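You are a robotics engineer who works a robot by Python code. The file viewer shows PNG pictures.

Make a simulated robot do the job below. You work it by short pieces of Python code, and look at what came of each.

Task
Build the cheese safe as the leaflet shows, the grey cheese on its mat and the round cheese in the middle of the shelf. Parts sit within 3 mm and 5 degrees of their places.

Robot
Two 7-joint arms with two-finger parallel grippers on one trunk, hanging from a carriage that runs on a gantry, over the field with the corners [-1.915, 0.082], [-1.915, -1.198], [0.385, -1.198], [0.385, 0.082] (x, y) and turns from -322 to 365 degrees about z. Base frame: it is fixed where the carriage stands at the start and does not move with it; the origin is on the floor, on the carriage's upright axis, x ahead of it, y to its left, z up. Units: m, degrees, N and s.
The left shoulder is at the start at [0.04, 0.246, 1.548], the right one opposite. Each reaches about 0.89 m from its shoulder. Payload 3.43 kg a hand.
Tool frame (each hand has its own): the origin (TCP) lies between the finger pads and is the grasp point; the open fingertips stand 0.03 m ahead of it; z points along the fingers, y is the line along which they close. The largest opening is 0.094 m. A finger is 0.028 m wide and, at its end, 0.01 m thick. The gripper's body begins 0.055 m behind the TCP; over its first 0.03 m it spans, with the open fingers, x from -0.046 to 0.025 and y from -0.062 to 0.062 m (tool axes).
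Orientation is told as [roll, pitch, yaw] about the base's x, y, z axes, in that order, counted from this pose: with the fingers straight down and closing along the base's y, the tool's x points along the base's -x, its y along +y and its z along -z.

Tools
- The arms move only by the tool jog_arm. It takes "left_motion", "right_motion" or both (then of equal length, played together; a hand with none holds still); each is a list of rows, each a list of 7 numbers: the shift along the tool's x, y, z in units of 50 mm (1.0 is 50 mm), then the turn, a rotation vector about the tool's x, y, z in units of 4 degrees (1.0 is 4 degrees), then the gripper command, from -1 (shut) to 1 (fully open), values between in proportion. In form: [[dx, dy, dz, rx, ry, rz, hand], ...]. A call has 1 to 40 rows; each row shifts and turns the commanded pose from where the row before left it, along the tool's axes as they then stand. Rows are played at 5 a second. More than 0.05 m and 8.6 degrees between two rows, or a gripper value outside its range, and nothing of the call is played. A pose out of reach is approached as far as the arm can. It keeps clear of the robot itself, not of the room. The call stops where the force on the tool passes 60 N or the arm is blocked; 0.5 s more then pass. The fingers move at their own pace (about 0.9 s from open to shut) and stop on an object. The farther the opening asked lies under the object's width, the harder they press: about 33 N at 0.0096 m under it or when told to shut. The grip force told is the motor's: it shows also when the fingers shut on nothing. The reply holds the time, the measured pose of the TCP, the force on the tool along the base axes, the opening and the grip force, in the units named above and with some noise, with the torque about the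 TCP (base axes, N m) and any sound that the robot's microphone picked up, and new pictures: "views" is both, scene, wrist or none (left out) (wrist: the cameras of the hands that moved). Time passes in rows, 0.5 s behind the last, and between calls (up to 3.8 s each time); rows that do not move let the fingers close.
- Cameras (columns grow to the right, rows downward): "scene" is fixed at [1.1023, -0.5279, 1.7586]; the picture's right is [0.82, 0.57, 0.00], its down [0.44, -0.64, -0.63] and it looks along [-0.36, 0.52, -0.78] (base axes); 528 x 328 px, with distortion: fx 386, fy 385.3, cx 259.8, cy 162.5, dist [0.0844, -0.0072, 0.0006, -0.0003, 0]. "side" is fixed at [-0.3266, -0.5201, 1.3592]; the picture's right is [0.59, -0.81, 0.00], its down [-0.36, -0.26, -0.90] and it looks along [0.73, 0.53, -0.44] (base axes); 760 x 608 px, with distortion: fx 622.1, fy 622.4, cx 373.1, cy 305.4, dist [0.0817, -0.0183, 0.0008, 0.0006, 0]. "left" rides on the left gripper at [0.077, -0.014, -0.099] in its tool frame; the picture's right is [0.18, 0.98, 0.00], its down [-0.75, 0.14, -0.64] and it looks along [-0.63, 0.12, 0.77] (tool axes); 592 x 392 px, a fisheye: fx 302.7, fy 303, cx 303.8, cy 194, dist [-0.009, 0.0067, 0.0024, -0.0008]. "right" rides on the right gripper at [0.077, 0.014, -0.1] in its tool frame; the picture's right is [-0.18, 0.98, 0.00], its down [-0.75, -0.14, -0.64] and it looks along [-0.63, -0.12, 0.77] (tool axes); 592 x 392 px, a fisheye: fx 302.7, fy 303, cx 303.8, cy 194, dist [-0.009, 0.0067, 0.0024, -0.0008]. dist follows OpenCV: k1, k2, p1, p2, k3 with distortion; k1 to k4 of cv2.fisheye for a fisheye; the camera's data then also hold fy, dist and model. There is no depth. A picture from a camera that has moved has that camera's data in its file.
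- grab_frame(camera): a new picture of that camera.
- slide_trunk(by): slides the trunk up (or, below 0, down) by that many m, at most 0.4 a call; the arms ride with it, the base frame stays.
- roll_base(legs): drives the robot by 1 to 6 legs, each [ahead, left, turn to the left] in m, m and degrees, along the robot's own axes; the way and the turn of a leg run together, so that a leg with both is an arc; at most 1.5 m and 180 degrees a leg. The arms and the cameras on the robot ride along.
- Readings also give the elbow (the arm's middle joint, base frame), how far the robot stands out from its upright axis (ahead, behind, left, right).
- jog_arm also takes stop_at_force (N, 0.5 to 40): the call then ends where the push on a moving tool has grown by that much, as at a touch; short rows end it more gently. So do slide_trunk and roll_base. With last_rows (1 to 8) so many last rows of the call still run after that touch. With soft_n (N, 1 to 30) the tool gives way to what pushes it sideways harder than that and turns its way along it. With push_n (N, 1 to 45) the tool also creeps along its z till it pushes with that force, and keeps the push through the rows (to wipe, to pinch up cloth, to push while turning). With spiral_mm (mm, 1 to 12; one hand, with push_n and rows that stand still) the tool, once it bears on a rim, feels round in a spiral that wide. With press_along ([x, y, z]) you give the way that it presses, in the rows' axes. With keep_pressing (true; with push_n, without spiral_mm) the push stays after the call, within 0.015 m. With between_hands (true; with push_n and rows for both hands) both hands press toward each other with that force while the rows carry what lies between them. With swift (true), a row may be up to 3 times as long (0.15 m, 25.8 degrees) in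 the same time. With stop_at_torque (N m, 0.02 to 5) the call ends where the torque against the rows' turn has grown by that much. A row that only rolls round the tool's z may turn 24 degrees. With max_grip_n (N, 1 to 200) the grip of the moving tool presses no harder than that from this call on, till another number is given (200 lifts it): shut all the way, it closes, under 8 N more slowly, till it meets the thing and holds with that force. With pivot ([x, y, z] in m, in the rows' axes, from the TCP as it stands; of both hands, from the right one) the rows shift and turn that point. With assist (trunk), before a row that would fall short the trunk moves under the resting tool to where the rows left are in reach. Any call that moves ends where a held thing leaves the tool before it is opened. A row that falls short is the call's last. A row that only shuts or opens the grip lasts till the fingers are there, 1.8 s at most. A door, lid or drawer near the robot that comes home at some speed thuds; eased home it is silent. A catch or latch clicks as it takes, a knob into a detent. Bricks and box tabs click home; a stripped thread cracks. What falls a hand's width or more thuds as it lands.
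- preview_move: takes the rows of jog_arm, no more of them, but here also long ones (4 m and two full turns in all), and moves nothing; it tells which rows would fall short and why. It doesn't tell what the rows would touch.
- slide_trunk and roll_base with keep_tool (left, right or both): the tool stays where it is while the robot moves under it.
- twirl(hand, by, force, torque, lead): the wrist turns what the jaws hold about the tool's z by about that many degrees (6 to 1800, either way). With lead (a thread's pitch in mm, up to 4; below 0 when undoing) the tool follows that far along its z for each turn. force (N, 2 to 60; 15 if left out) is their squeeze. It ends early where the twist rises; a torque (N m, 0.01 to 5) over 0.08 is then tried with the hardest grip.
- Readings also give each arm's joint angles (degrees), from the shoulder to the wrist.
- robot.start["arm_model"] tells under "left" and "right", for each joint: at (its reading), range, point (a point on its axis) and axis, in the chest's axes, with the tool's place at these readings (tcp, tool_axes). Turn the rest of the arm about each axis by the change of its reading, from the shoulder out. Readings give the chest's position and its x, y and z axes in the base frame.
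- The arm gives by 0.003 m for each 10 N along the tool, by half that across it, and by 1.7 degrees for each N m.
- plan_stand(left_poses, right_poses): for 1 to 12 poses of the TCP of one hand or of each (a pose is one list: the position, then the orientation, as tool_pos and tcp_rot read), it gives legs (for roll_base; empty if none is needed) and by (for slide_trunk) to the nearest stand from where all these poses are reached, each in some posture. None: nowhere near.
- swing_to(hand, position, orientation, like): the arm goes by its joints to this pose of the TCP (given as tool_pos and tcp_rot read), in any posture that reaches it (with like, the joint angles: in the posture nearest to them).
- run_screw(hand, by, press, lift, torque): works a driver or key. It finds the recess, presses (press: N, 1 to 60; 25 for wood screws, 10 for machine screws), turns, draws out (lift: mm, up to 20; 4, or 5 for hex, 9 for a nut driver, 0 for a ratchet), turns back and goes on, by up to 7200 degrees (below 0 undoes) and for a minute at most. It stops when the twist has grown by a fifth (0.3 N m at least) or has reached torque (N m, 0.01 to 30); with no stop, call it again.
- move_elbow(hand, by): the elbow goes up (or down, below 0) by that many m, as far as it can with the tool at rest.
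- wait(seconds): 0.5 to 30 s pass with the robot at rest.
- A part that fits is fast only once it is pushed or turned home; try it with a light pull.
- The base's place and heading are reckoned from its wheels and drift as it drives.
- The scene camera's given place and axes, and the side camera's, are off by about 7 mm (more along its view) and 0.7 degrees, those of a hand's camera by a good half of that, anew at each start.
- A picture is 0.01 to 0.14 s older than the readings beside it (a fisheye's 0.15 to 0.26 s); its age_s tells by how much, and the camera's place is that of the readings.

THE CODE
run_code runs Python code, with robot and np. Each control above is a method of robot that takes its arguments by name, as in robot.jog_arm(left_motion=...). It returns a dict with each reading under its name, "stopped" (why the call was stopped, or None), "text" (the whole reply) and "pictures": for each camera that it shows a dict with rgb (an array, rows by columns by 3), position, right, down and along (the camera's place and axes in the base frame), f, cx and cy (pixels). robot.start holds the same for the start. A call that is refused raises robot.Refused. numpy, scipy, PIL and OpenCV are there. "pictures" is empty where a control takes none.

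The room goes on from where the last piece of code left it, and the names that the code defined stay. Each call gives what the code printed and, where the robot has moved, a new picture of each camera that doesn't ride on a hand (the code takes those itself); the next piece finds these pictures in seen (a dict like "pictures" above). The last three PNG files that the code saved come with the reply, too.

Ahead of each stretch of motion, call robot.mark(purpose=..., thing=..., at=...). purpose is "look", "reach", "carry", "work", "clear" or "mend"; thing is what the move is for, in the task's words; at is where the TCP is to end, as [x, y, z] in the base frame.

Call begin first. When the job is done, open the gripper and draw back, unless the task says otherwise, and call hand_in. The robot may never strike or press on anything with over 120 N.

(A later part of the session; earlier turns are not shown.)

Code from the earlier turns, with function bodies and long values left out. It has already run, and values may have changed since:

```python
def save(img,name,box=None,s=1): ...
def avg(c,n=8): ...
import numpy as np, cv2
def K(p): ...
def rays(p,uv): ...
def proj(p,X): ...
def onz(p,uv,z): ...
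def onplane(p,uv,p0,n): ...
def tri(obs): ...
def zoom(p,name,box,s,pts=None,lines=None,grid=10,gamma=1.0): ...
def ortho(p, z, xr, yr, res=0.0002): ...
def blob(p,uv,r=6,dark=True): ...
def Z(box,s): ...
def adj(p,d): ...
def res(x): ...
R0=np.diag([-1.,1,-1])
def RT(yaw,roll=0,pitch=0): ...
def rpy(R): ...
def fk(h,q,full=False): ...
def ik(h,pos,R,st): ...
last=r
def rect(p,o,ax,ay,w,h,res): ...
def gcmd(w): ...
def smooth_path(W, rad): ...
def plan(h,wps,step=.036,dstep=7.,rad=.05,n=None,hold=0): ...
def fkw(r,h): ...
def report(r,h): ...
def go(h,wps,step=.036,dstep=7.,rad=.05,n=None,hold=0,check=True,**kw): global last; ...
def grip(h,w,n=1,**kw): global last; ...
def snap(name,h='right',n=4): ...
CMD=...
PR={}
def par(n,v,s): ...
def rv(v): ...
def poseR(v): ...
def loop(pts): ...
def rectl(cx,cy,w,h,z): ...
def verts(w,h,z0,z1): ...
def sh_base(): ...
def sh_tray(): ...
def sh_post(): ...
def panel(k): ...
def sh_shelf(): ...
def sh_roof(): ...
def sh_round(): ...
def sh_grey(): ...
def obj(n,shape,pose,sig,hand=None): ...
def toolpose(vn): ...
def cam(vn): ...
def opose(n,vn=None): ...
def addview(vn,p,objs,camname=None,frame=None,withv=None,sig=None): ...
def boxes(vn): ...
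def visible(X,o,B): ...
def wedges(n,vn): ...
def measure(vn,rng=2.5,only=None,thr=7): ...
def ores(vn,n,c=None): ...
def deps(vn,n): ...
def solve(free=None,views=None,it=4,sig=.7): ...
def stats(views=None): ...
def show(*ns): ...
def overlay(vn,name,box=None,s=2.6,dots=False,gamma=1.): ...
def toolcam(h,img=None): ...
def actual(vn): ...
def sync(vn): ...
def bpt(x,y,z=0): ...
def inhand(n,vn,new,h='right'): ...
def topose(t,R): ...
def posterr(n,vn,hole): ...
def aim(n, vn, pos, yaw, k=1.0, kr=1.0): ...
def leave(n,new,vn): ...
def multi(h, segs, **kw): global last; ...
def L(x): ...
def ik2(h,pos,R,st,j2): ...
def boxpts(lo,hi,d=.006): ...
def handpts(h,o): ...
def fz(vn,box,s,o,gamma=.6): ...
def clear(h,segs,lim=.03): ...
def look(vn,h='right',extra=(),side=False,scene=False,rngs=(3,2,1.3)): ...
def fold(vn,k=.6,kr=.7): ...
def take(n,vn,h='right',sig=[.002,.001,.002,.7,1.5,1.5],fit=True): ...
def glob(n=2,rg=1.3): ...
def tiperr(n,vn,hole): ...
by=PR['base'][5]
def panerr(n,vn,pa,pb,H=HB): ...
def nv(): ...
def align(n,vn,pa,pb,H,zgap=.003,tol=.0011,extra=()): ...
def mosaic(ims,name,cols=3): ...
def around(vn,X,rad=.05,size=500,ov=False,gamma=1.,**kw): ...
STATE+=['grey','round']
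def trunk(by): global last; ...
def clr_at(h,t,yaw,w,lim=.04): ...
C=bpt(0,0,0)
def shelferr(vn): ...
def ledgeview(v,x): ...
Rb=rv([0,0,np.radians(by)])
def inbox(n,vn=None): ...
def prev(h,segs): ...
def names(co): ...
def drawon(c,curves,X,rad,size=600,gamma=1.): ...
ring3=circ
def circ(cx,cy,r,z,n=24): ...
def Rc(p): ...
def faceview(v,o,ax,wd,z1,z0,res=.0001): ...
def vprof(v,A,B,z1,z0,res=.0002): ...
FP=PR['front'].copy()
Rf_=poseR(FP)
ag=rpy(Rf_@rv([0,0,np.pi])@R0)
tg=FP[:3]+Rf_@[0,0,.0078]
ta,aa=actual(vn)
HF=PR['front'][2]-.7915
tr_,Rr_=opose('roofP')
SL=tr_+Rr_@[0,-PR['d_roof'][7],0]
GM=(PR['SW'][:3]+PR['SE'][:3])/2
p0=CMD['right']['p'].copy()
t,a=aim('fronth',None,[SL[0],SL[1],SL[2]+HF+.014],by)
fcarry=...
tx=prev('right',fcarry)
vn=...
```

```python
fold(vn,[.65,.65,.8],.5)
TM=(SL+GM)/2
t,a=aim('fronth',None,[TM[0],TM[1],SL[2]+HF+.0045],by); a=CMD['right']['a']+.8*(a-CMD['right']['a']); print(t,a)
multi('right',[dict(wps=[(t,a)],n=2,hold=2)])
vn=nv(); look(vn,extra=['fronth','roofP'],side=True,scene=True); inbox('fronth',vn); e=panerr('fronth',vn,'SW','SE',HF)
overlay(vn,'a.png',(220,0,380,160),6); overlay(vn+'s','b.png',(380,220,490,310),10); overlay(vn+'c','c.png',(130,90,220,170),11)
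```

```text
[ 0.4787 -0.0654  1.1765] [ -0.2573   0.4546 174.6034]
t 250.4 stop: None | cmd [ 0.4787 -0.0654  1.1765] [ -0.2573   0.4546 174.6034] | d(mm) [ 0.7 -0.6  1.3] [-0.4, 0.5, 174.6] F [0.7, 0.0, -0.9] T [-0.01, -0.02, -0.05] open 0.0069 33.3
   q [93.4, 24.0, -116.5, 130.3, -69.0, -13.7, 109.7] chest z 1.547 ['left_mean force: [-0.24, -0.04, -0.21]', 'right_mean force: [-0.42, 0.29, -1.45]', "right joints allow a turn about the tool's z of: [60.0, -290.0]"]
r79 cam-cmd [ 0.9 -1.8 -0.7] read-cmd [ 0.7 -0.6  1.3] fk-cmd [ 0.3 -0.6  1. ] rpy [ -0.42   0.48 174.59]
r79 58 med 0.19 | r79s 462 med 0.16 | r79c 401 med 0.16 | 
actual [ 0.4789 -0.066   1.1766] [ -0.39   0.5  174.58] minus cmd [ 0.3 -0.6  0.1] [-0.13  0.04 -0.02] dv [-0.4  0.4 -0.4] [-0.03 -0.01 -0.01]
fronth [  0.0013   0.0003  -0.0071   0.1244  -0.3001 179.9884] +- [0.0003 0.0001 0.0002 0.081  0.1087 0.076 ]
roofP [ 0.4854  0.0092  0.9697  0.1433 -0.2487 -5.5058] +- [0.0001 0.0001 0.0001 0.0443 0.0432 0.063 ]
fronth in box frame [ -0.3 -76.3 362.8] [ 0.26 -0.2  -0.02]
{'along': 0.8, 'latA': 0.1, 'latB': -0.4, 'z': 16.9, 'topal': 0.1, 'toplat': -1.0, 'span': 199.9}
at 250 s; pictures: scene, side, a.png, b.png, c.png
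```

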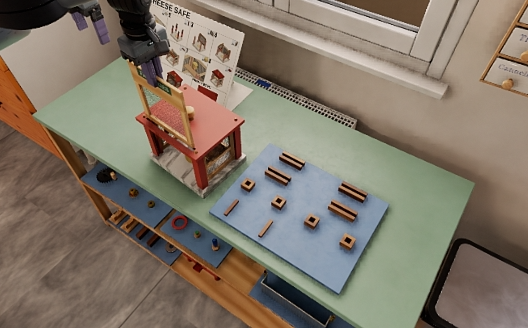

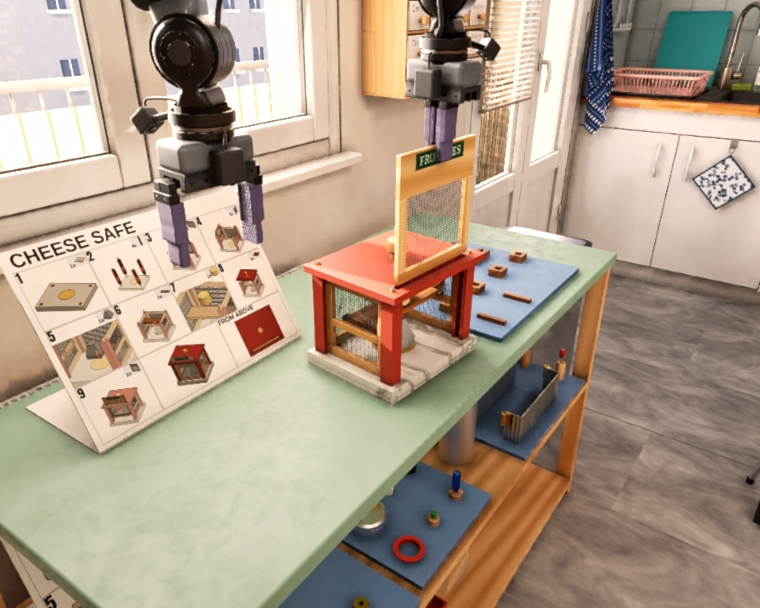

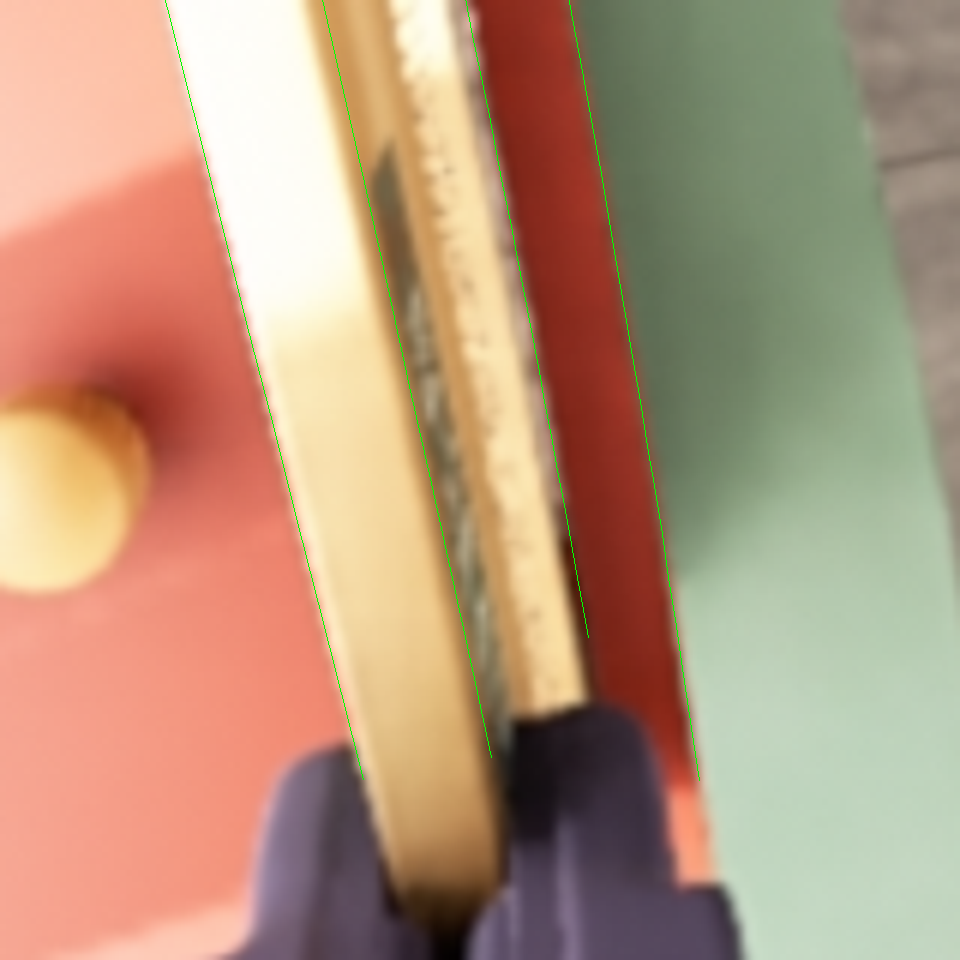

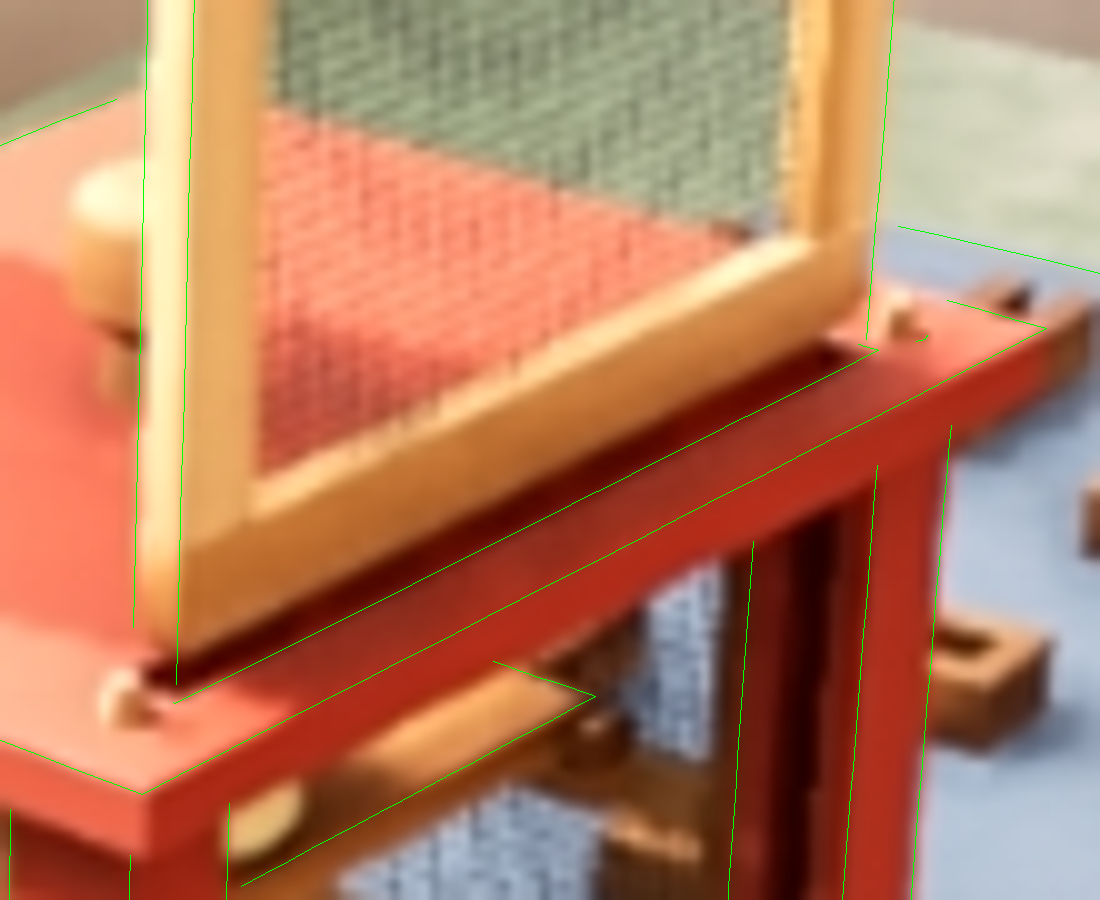

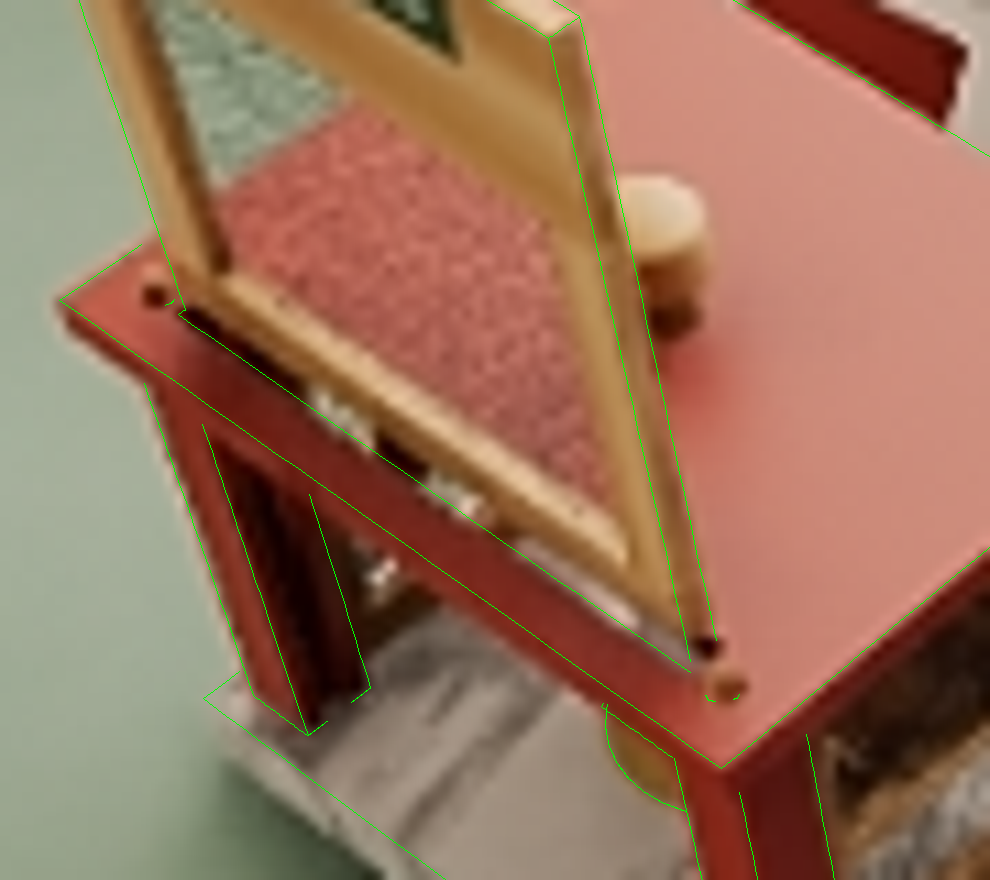

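```python
p0=CMD['right']['p'].copy()
r=multi('right',[dict(wps=[(p0+[0,0,-.045],)],step=.0045,hold=1)],stop_at_force=6)
vn=nv(); look(vn,extra=['fronth','roofP'],side=True,scene=True); inbox('fronth',vn); e=panerr('fronth',vn,'SW','SE',HF)
overlay(vn,'a.png',None,2); overlay(vn+'s','b.png',(300,120,520,410),4)
```

```text
t 253.4 stop: None | cmd [ 0.4787 -0.0654  1.1315] [ -0.2573   0.4546 174.6034] | d(mm) [-0.4 -1.5 -0.6] [-0.5, 0.4, 174.6] F [1.1, 0.0, -1.9] T [0.03, 0.04, 0.01] open 0.0069 33.1
   q [87.6, 23.0, -119.7, 125.1, -66.0, -19.3, 105.4] chest z 1.547 ["right joints allow a turn about the tool's z of: [70.0, -280.0]"]
r80 cam-cmd [ 1.2 -2.2 -0.2] read-cmd [-0.4 -1.5 -0.6] fk-cmd [-0.2 -0.9  0.9] rpy [ -0.42   0.51 174.56]
r80 54 med 0.19 | r80s 442 med 0.15 | r80c 392 med 0.15 | 
actual [ 0.4785 -0.0665  1.1316] [ -0.45   0.51 174.56] minus cmd [-0.2 -1.1  0.1] [-0.19  0.05 -0.04] dv [-0.4  0.4  0.1] [ 0.03 -0.    0.01]
fronth [  0.0014   0.0004  -0.0071   0.1141  -0.2734 180.0037] +- [0.0002 0.0001 0.0002 0.069  0.0912 0.0634]
roofP [ 0.4854  0.0092  0.9697  0.1347 -0.2504 -5.5138] +- [0.0001 0.0001 0.0001 0.0399 0.0406 0.0561]
fronth in box frame [ -0.9 -76.9 317.8] [ 0.33 -0.23 -0.02]
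{'along': 0.2, 'latA': -0.3, 'latB': -0.9, 'z': -28.1, 'topal': -0.5, 'toplat': -1.6, 'span': 199.9}
at 253 s; pictures: scene, side, a.png, b.png
```

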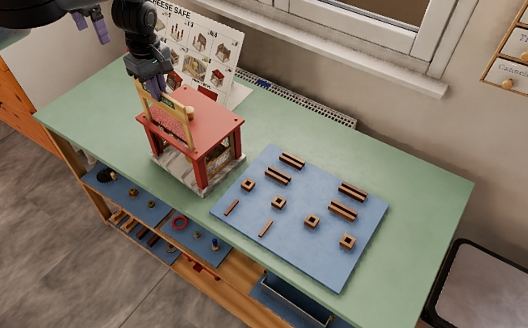

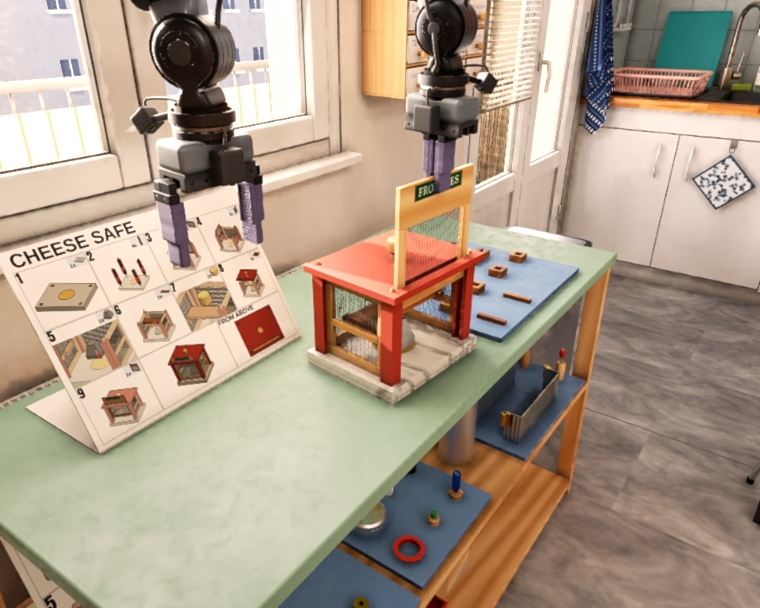

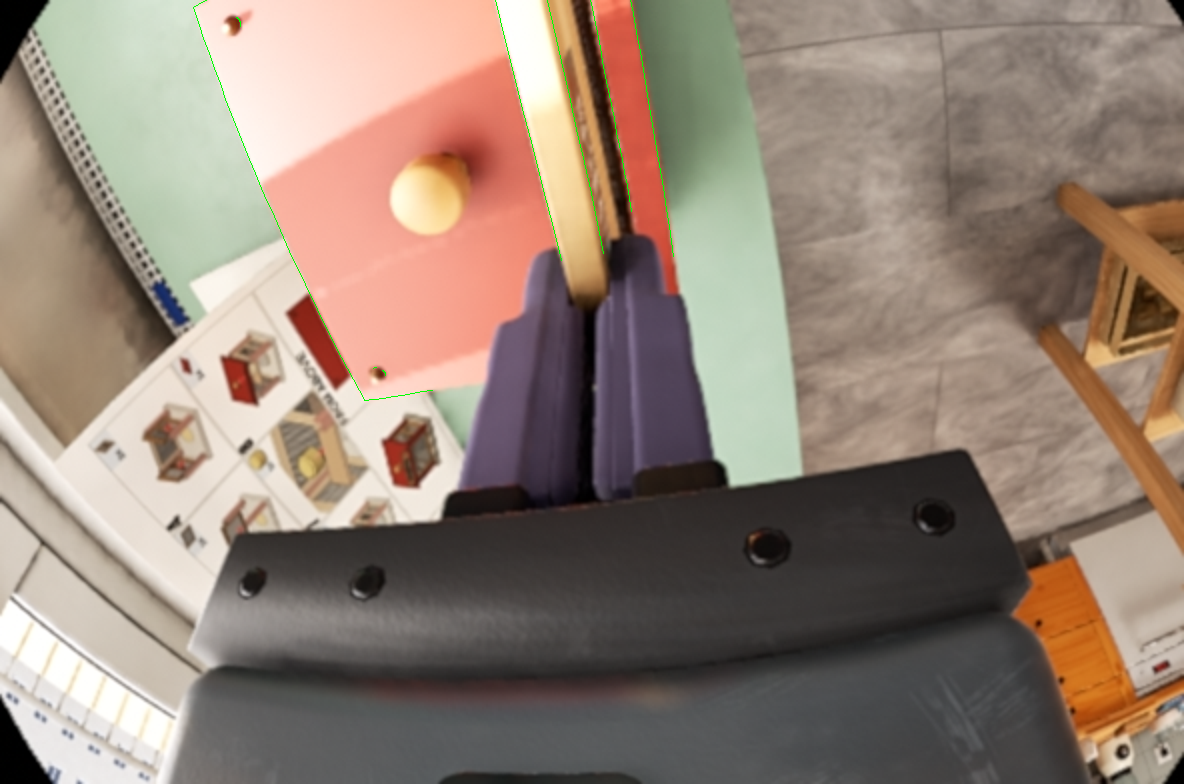

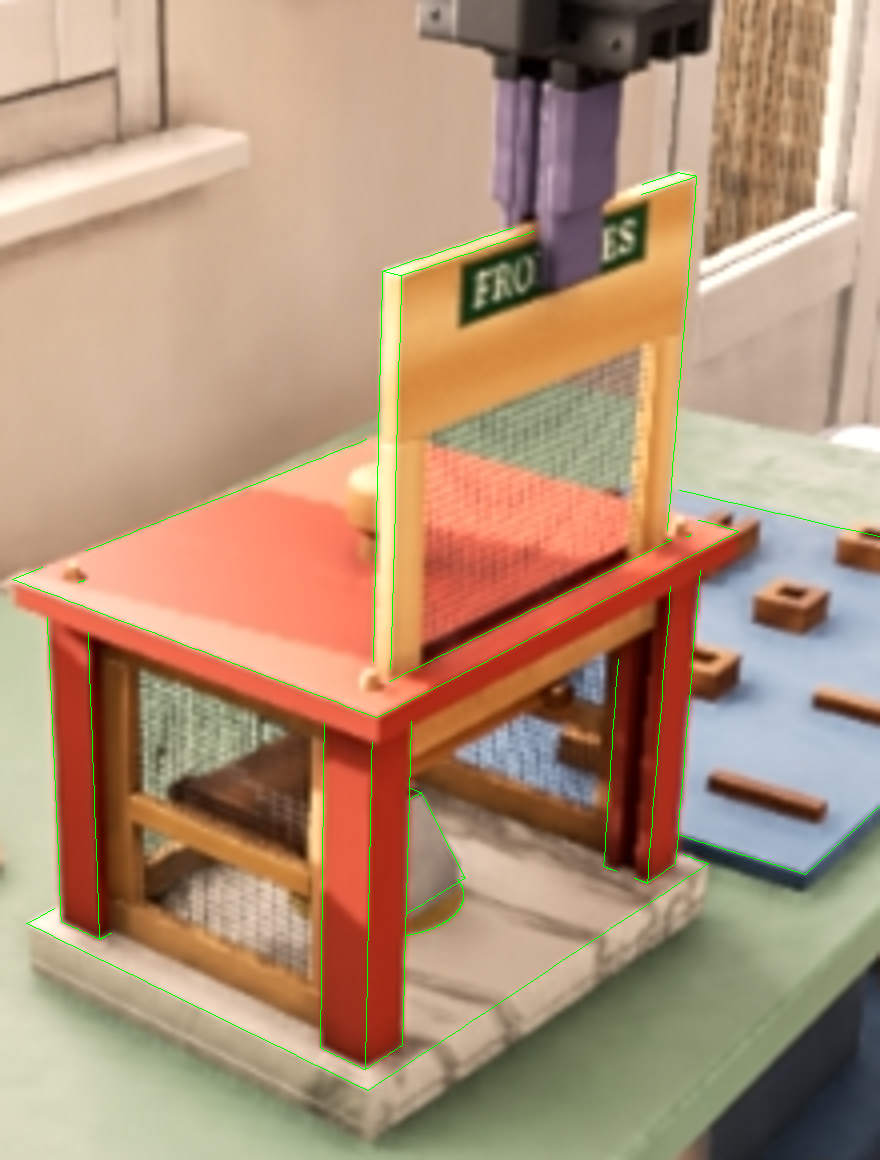

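```python
p0=CMD['right']['p'].copy(); a=CMD['right']['a']+[.25,-.15,0]; dxy=e['w']*.0011+e['u']*.0004
r=multi('right',[dict(wps=[(p0+dxy+[0,0,-.04],a)],step=.005),dict(wps=[(p0+dxy+[0,0,-.115],a)],step=.005),dict(wps=[(p0+dxy+[0,0,-.130],a)],step=.003,hold=1)],stop_at_force=10)
vn=nv(); look(vn,extra=['fronth','roofP'],side=True,scene=True); inbox('fronth',vn); e=panerr('fronth',vn,'SW','SE',HF)
overlay(vn,'a.png',None,2); overlay(vn+'s','b.png',(295,200,505,410),5); overlay(vn+'c','c.png',(125,65,265,205),7)
```

```text
t 261.2 stop: stopped in row 36 (right hand): the force on the tool changed by as much as was asked; the commanded pose now lies on the row's line, as far along as the tool got | cmd [ 0.4792 -0.0643  1.0015] [ -0.0073   0.3046 174.6034] | d(mm) [ 2.3 -0.6  7.1] [-0.1, 0.5, 174.7] F [1.1, 0.3, 0.8] T [0.04, 0.09, -0.03] open 0.0069 33.0
   q [72.0, 21.4, -124.2, 107.0, -55.0, -27.5, 89.0] chest z 1.5469 ["right joints allow a turn about the tool's z of: [90.0, -270.0]", "stopped in row 36 (right hand): the force on the tool changed by as much as was asked; the commanded pose now lies on the row's line, as far along as the tool got"]
r81 cam-cmd [ 0.8 -0.8  7.3] read-cmd [ 2.3 -0.6  7.1] fk-cmd [ 0.8 -0.   8.5] rpy [ -0.09   0.42 174.54]
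r81 35 med 0.18 | r81s 385 med 0.16 | r81c 303 med 0.13 | 
actual [ 0.4803 -0.0649  1.0093] [ -0.11   0.44 174.55] minus cmd [ 1.1 -0.6  7.9] [-0.1   0.13 -0.06] dv [-0.2 -0.1  0.2] [ 0.02 -0.02  0.01]
fronth [  0.0015   0.0004  -0.0071   0.1071  -0.2412 180.0051] +- [0.0002 0.0001 0.0001 0.0657 0.0835 0.06  ]
roofP [ 0.4855  0.0092  0.9697  0.1301 -0.2478 -5.5129] +- [0.0001 0.0001 0.0001 0.0359 0.0383 0.052 ]
fronth in box frame [  0.7 -75.2 195.5] [ 0.   -0.19 -0.04]
{'along': 1.3, 'latA': 0.4, 'latB': -0.2, 'z': -150.4, 'topal': 1.1, 'toplat': 0.1, 'span': 199.9}
at 261 s; pictures: scene, side, a.png, b.png, c.png
```

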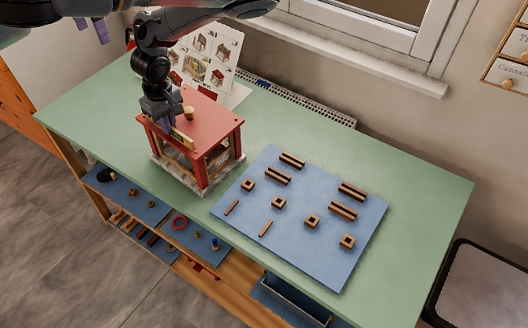

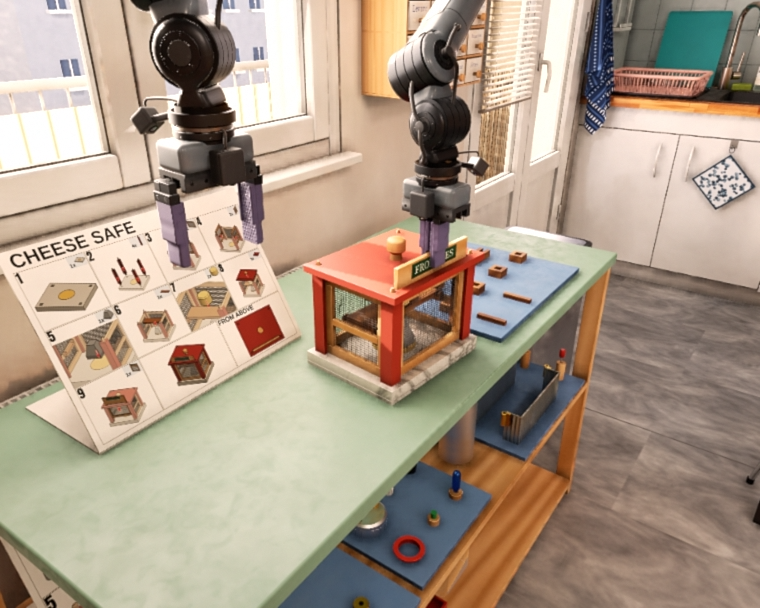

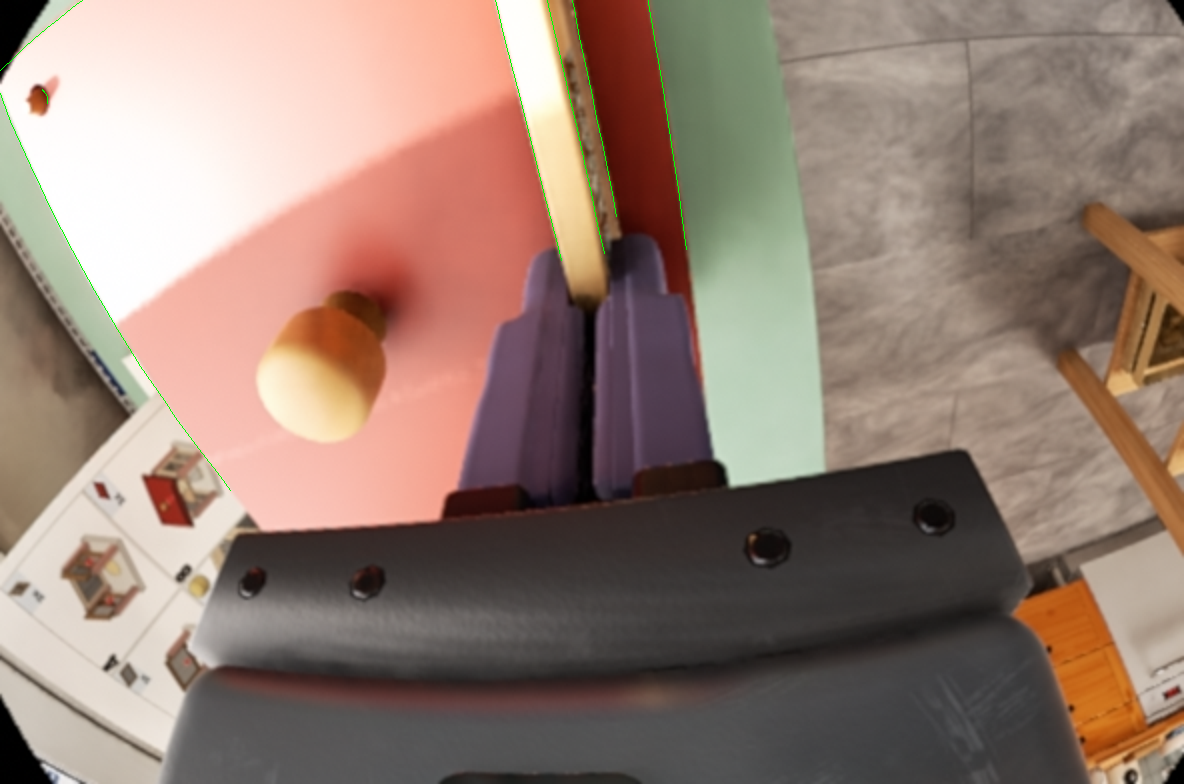

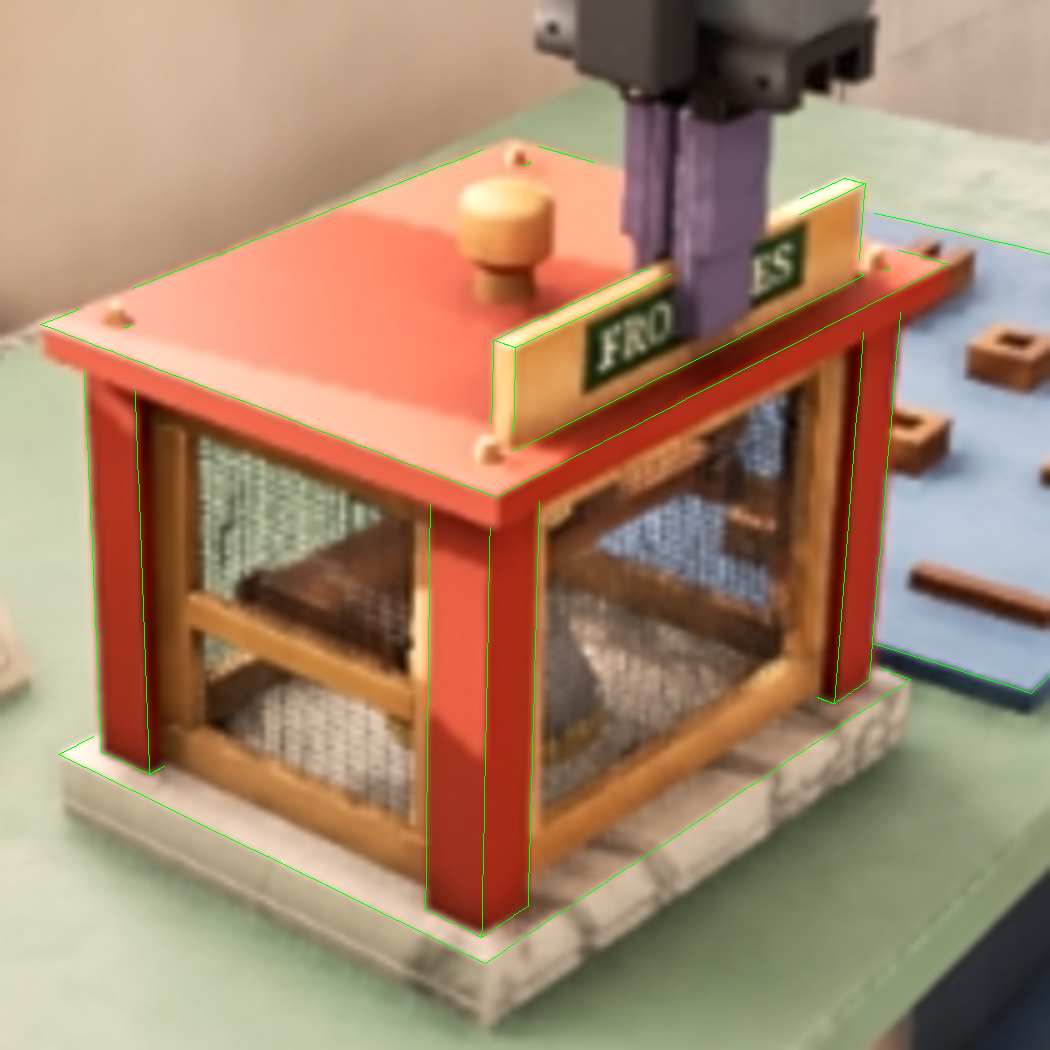

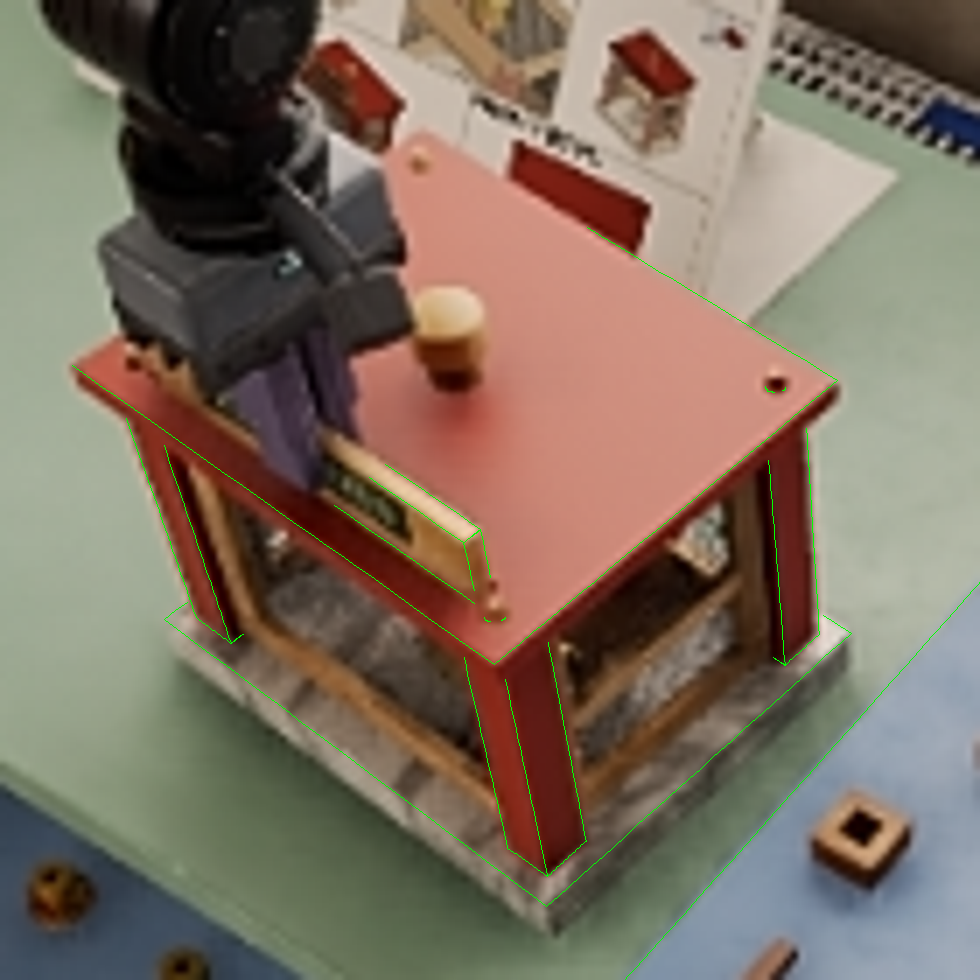

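```python
fold(vn,[.3,.3,1.],.3)
leave('fronth','frontP',vn)
p0=CMD['right']['p'].copy(); parkR=[.70,-.08,1.13]
robot.mark(purpose='clear',thing='front panel',at=L(parkR))
grip('right',.032,1)
segs=[dict(wps=[(p0+[0,0,.03],None,.04)],n=2),dict(wps=[(p0+[0,0,.08],None,.06),(parkR,None,.094)],step=.034,rad=.04,hold=1)]
clear('right',segs); multi('right',segs)
vn=nv(); look(vn,extra=['frontP','roofP'],side=True,scene=True)
for n in('frontP','roofP'): inbox(n)
overlay(vn,'a.png',None,2); overlay(vn+'s','b.png',(295,200,505,410),5); overlay(vn+'c','c.png',(125,65,265,205),7)
```

```text
t 262.0 stop: None | cmd [ 0.4795 -0.0645  1.0093] [ -0.0376   0.344  174.586 ] | d(mm) [ 2.  -0.4 -0.7] [-0.1, 0.5, 174.7] F [-0.5, 0.0, 0.7] T [-0.02, 0.01, 0.02] open 0.0321 0.1
   q [72.0, 21.4, -124.3, 107.0, -55.0, -27.5, 89.0] chest z 1.547 ['left_mean force: [0.05, -0.57, -0.11]', 'right_mean force: [-0.16, -0.28, -0.17]', "right joints allow a turn about the tool's z of: [90.0, -270.0]"]
rows 13 clearances: hand-roofP 17mm@0.5, hand-frontP 13mm@0.5
t 265.1 stop: None | cmd [ 0.7  -0.08  1.13] [ -0.0376   0.344  174.586 ] | d(mm) [-0.3  0.2 -2.6] [-0.1, 0.2, 174.6] F [-0.3, 0.5, -0.8] T [0.03, 0.01, 0.01] open 0.0925 0.0
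   q [85.4, 72.5, -120.8, 131.2, -63.0, -23.6, 60.0] chest z 1.5476 ["right joints allow a turn about the tool's z of: [110.0, -230.0]"]
r82 cam-cmd [-1.4 -0.1 -2. ] read-cmd [-0.3  0.2 -2.6] fk-cmd [-0.   0.3 -0.9] rpy [ -0.03   0.2  174.64]
r82 191 med 0.24 | r82s 411 med 0.16 | r82c 320 med 0.11 | 
actual [ 0.6992 -0.08    1.1289] [ -0.03   0.21 174.62] minus cmd [-0.8 -0.  -1.1] [ 0.01 -0.13  0.03] dv [-0.2 -0.1  0.8] [-0.   -0.01 -0.02]
frontP [ 0.479  -0.0652  1.0018 -0.0081 -0.0854 -5.5032] +- [0.0005 0.0003 0.0003 0.7779 0.256  0.2052]
roofP [ 0.4856  0.0093  0.9697  0.1367 -0.2419 -5.495 ] +- [0.0001 0.0001 0.0001 0.0328 0.0349 0.0465]
frontP in box frame [  0.9 -75.2 195.1] [-0.   -0.09 -0.1 ]
roofP in box frame [  0.4  -0.5 162.9] [ 0.16 -0.23 -0.09]
at 265 s; pictures: scene, side, a.png, b.png, c.png
```

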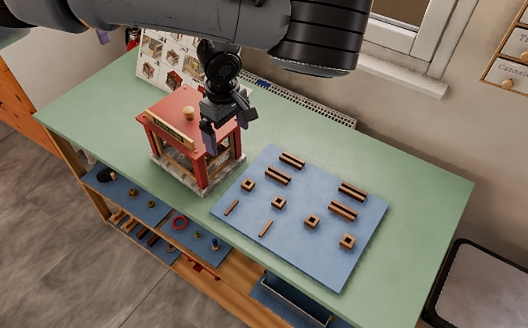

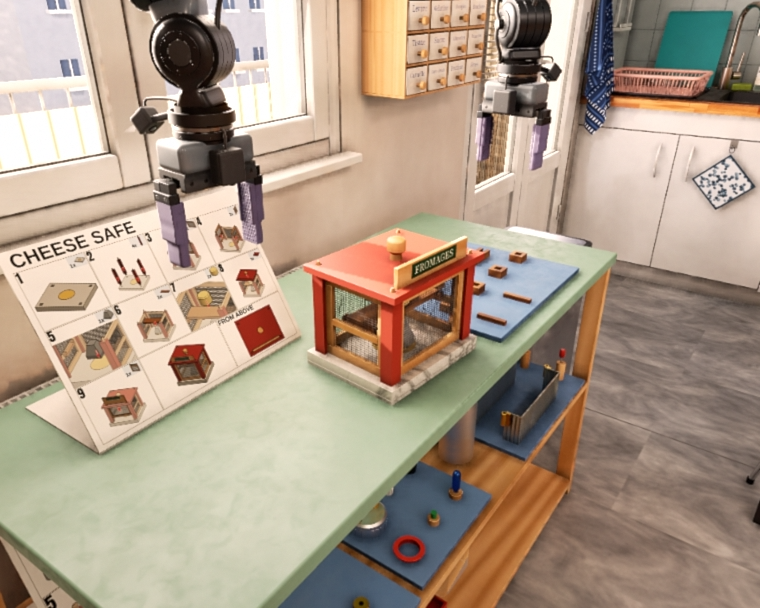

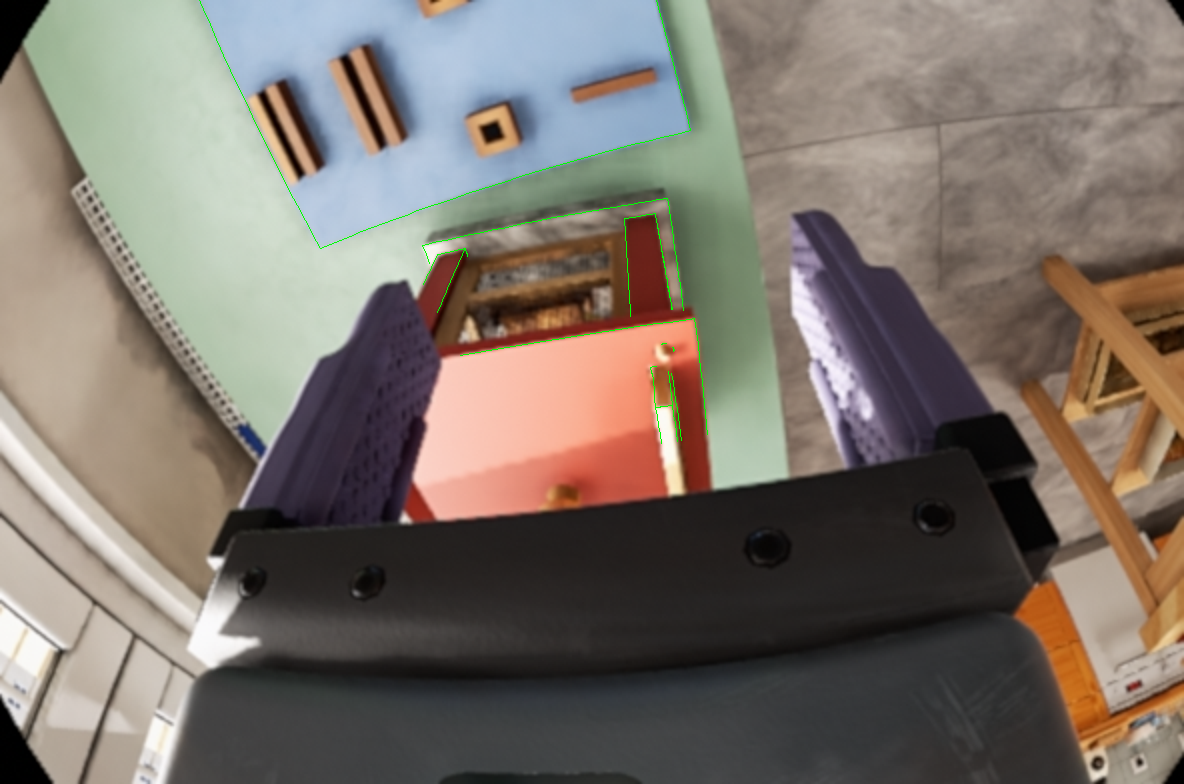

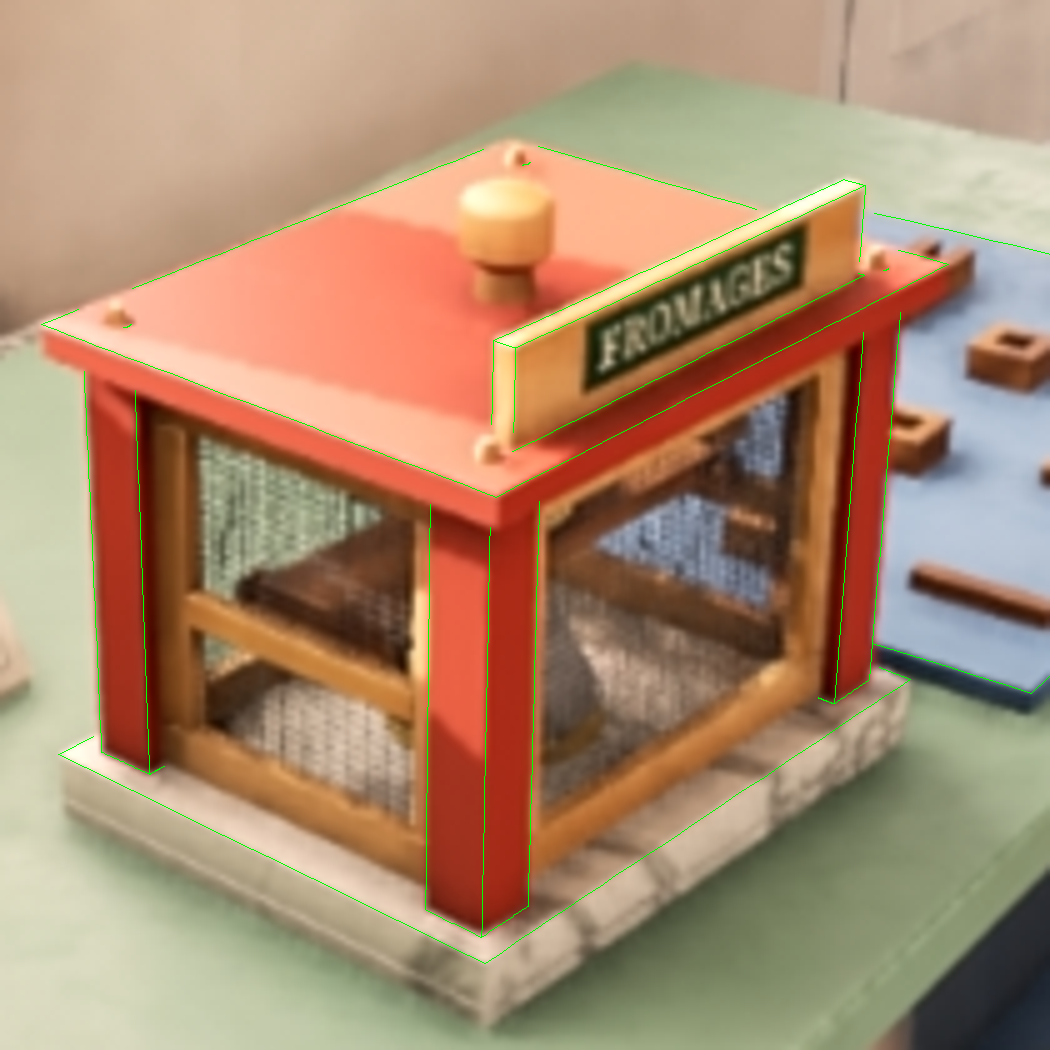

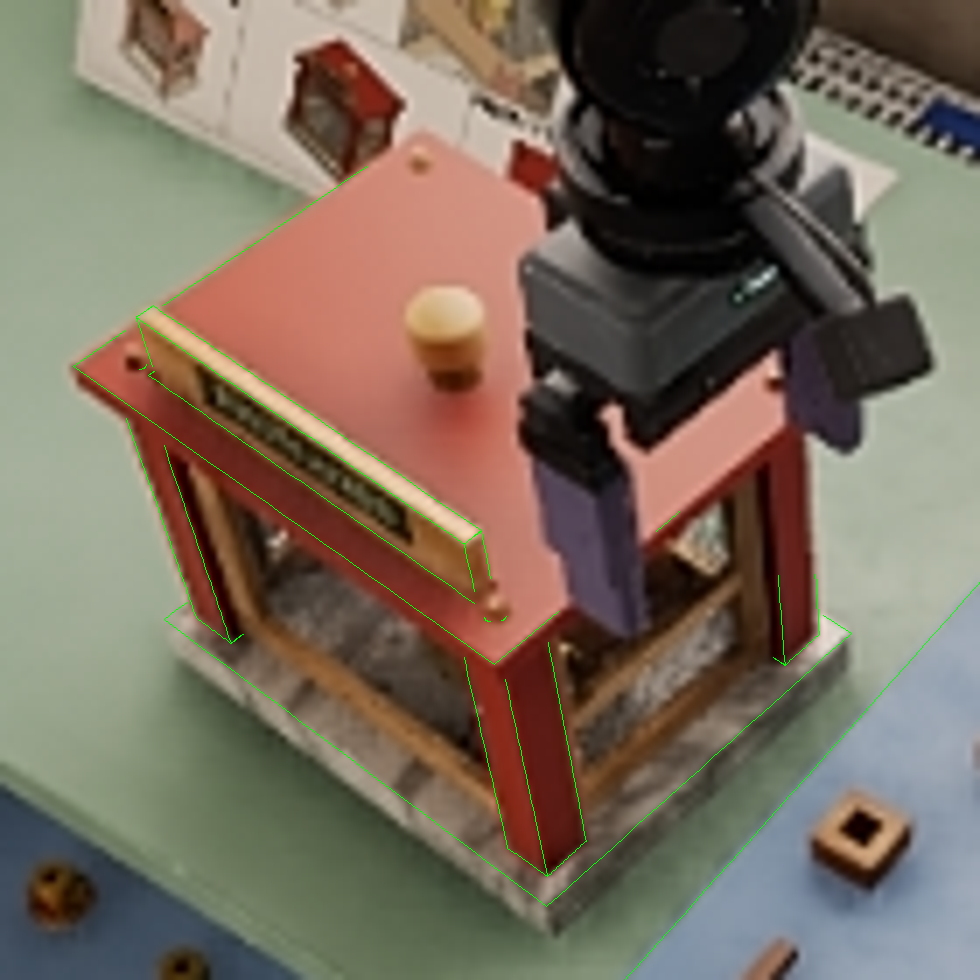

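```python
for n in STATE:
    if n not in('tray',): inbox(n)
gq=PR['d_grey'][0]/2; tg_,Rg_=opose('greyP')
cur=[[tg_+Rg_@[sx*gq,sy_*gq,0] for sx,sy_ in((-1,-1),(1,-1),(1,1))],[tg_+Rg_@[gq,-gq,0],tg_+Rg_@[PR['d_grey'][1]/2,-PR['d_grey'][1]/2,PR['d_grey'][2]]],ring3(PR['roundP'][:3]-[0,0,.027],.025)]
mosaic([drawon(cam(v_),cur,C+[0,0,.055],.075,600,.7) for v_ in('r74s','r75s',vn+'s')],'a.png',3)
print(last['left_opening'],last['right_opening'],last['left_tool_pos'],last['right_tool_pos'])
```

```text
base in box frame [0. 0. 0.] [ 0.  0. -0.]
NE in box frame [ 99.9  75.2 151. ] [ 0.02 -0.06  0.45]
SW in box frame [-100.4  -75.6  150.8] [   0.06   -0.07 -179.95]
NW in box frame [-99.8  75.4 150.9] [-0.13 -0.11 90.84]
SE in box frame [ 99.5 -75.  150.9] [  0.14  -0.12 -89.01]
backP in box frame [  1.1  75.5 149.8] [0.24 0.07 0.08]
sideW in box frame [-100.2   -0.3  149.9] [-0.02 -0.1  90.03]
sideE in box frame [ 98.3  -0.3 150.6] [ -0.    -0.05 -90.08]
greyP in box frame [ 0.3 -0.2  5.3] [-1.18 -0.74 -0.47]
shelfP in box frame [ 0.9 -0.4 82.1] [0.13 0.04 0.01]
roundP in box frame [  0.6  -1.  112.4] [ 0.52 -0.9   4.79]
roofP in box frame [  0.4  -0.5 162.9] [ 0.16 -0.23 -0.09]
frontP in box frame [  0.9 -75.2 195.1] [-0.   -0.09 -0.1 ]
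0.0932 0.0925 [0.1317, 0.029, 1.1174] [0.6997, -0.0798, 1.1274]
at 265 s; pictures: a.png
```

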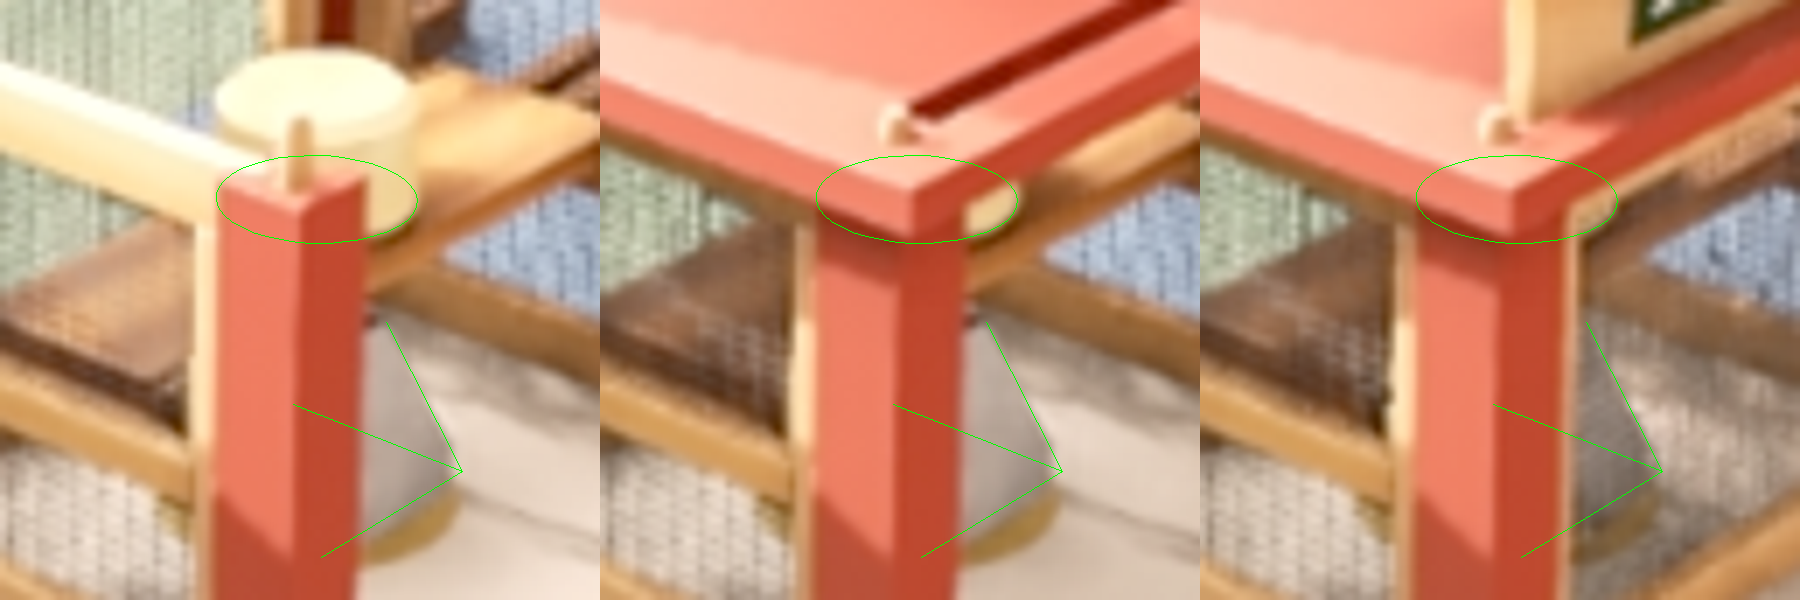

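Request:
hand_in()

```text
Handed in.
```

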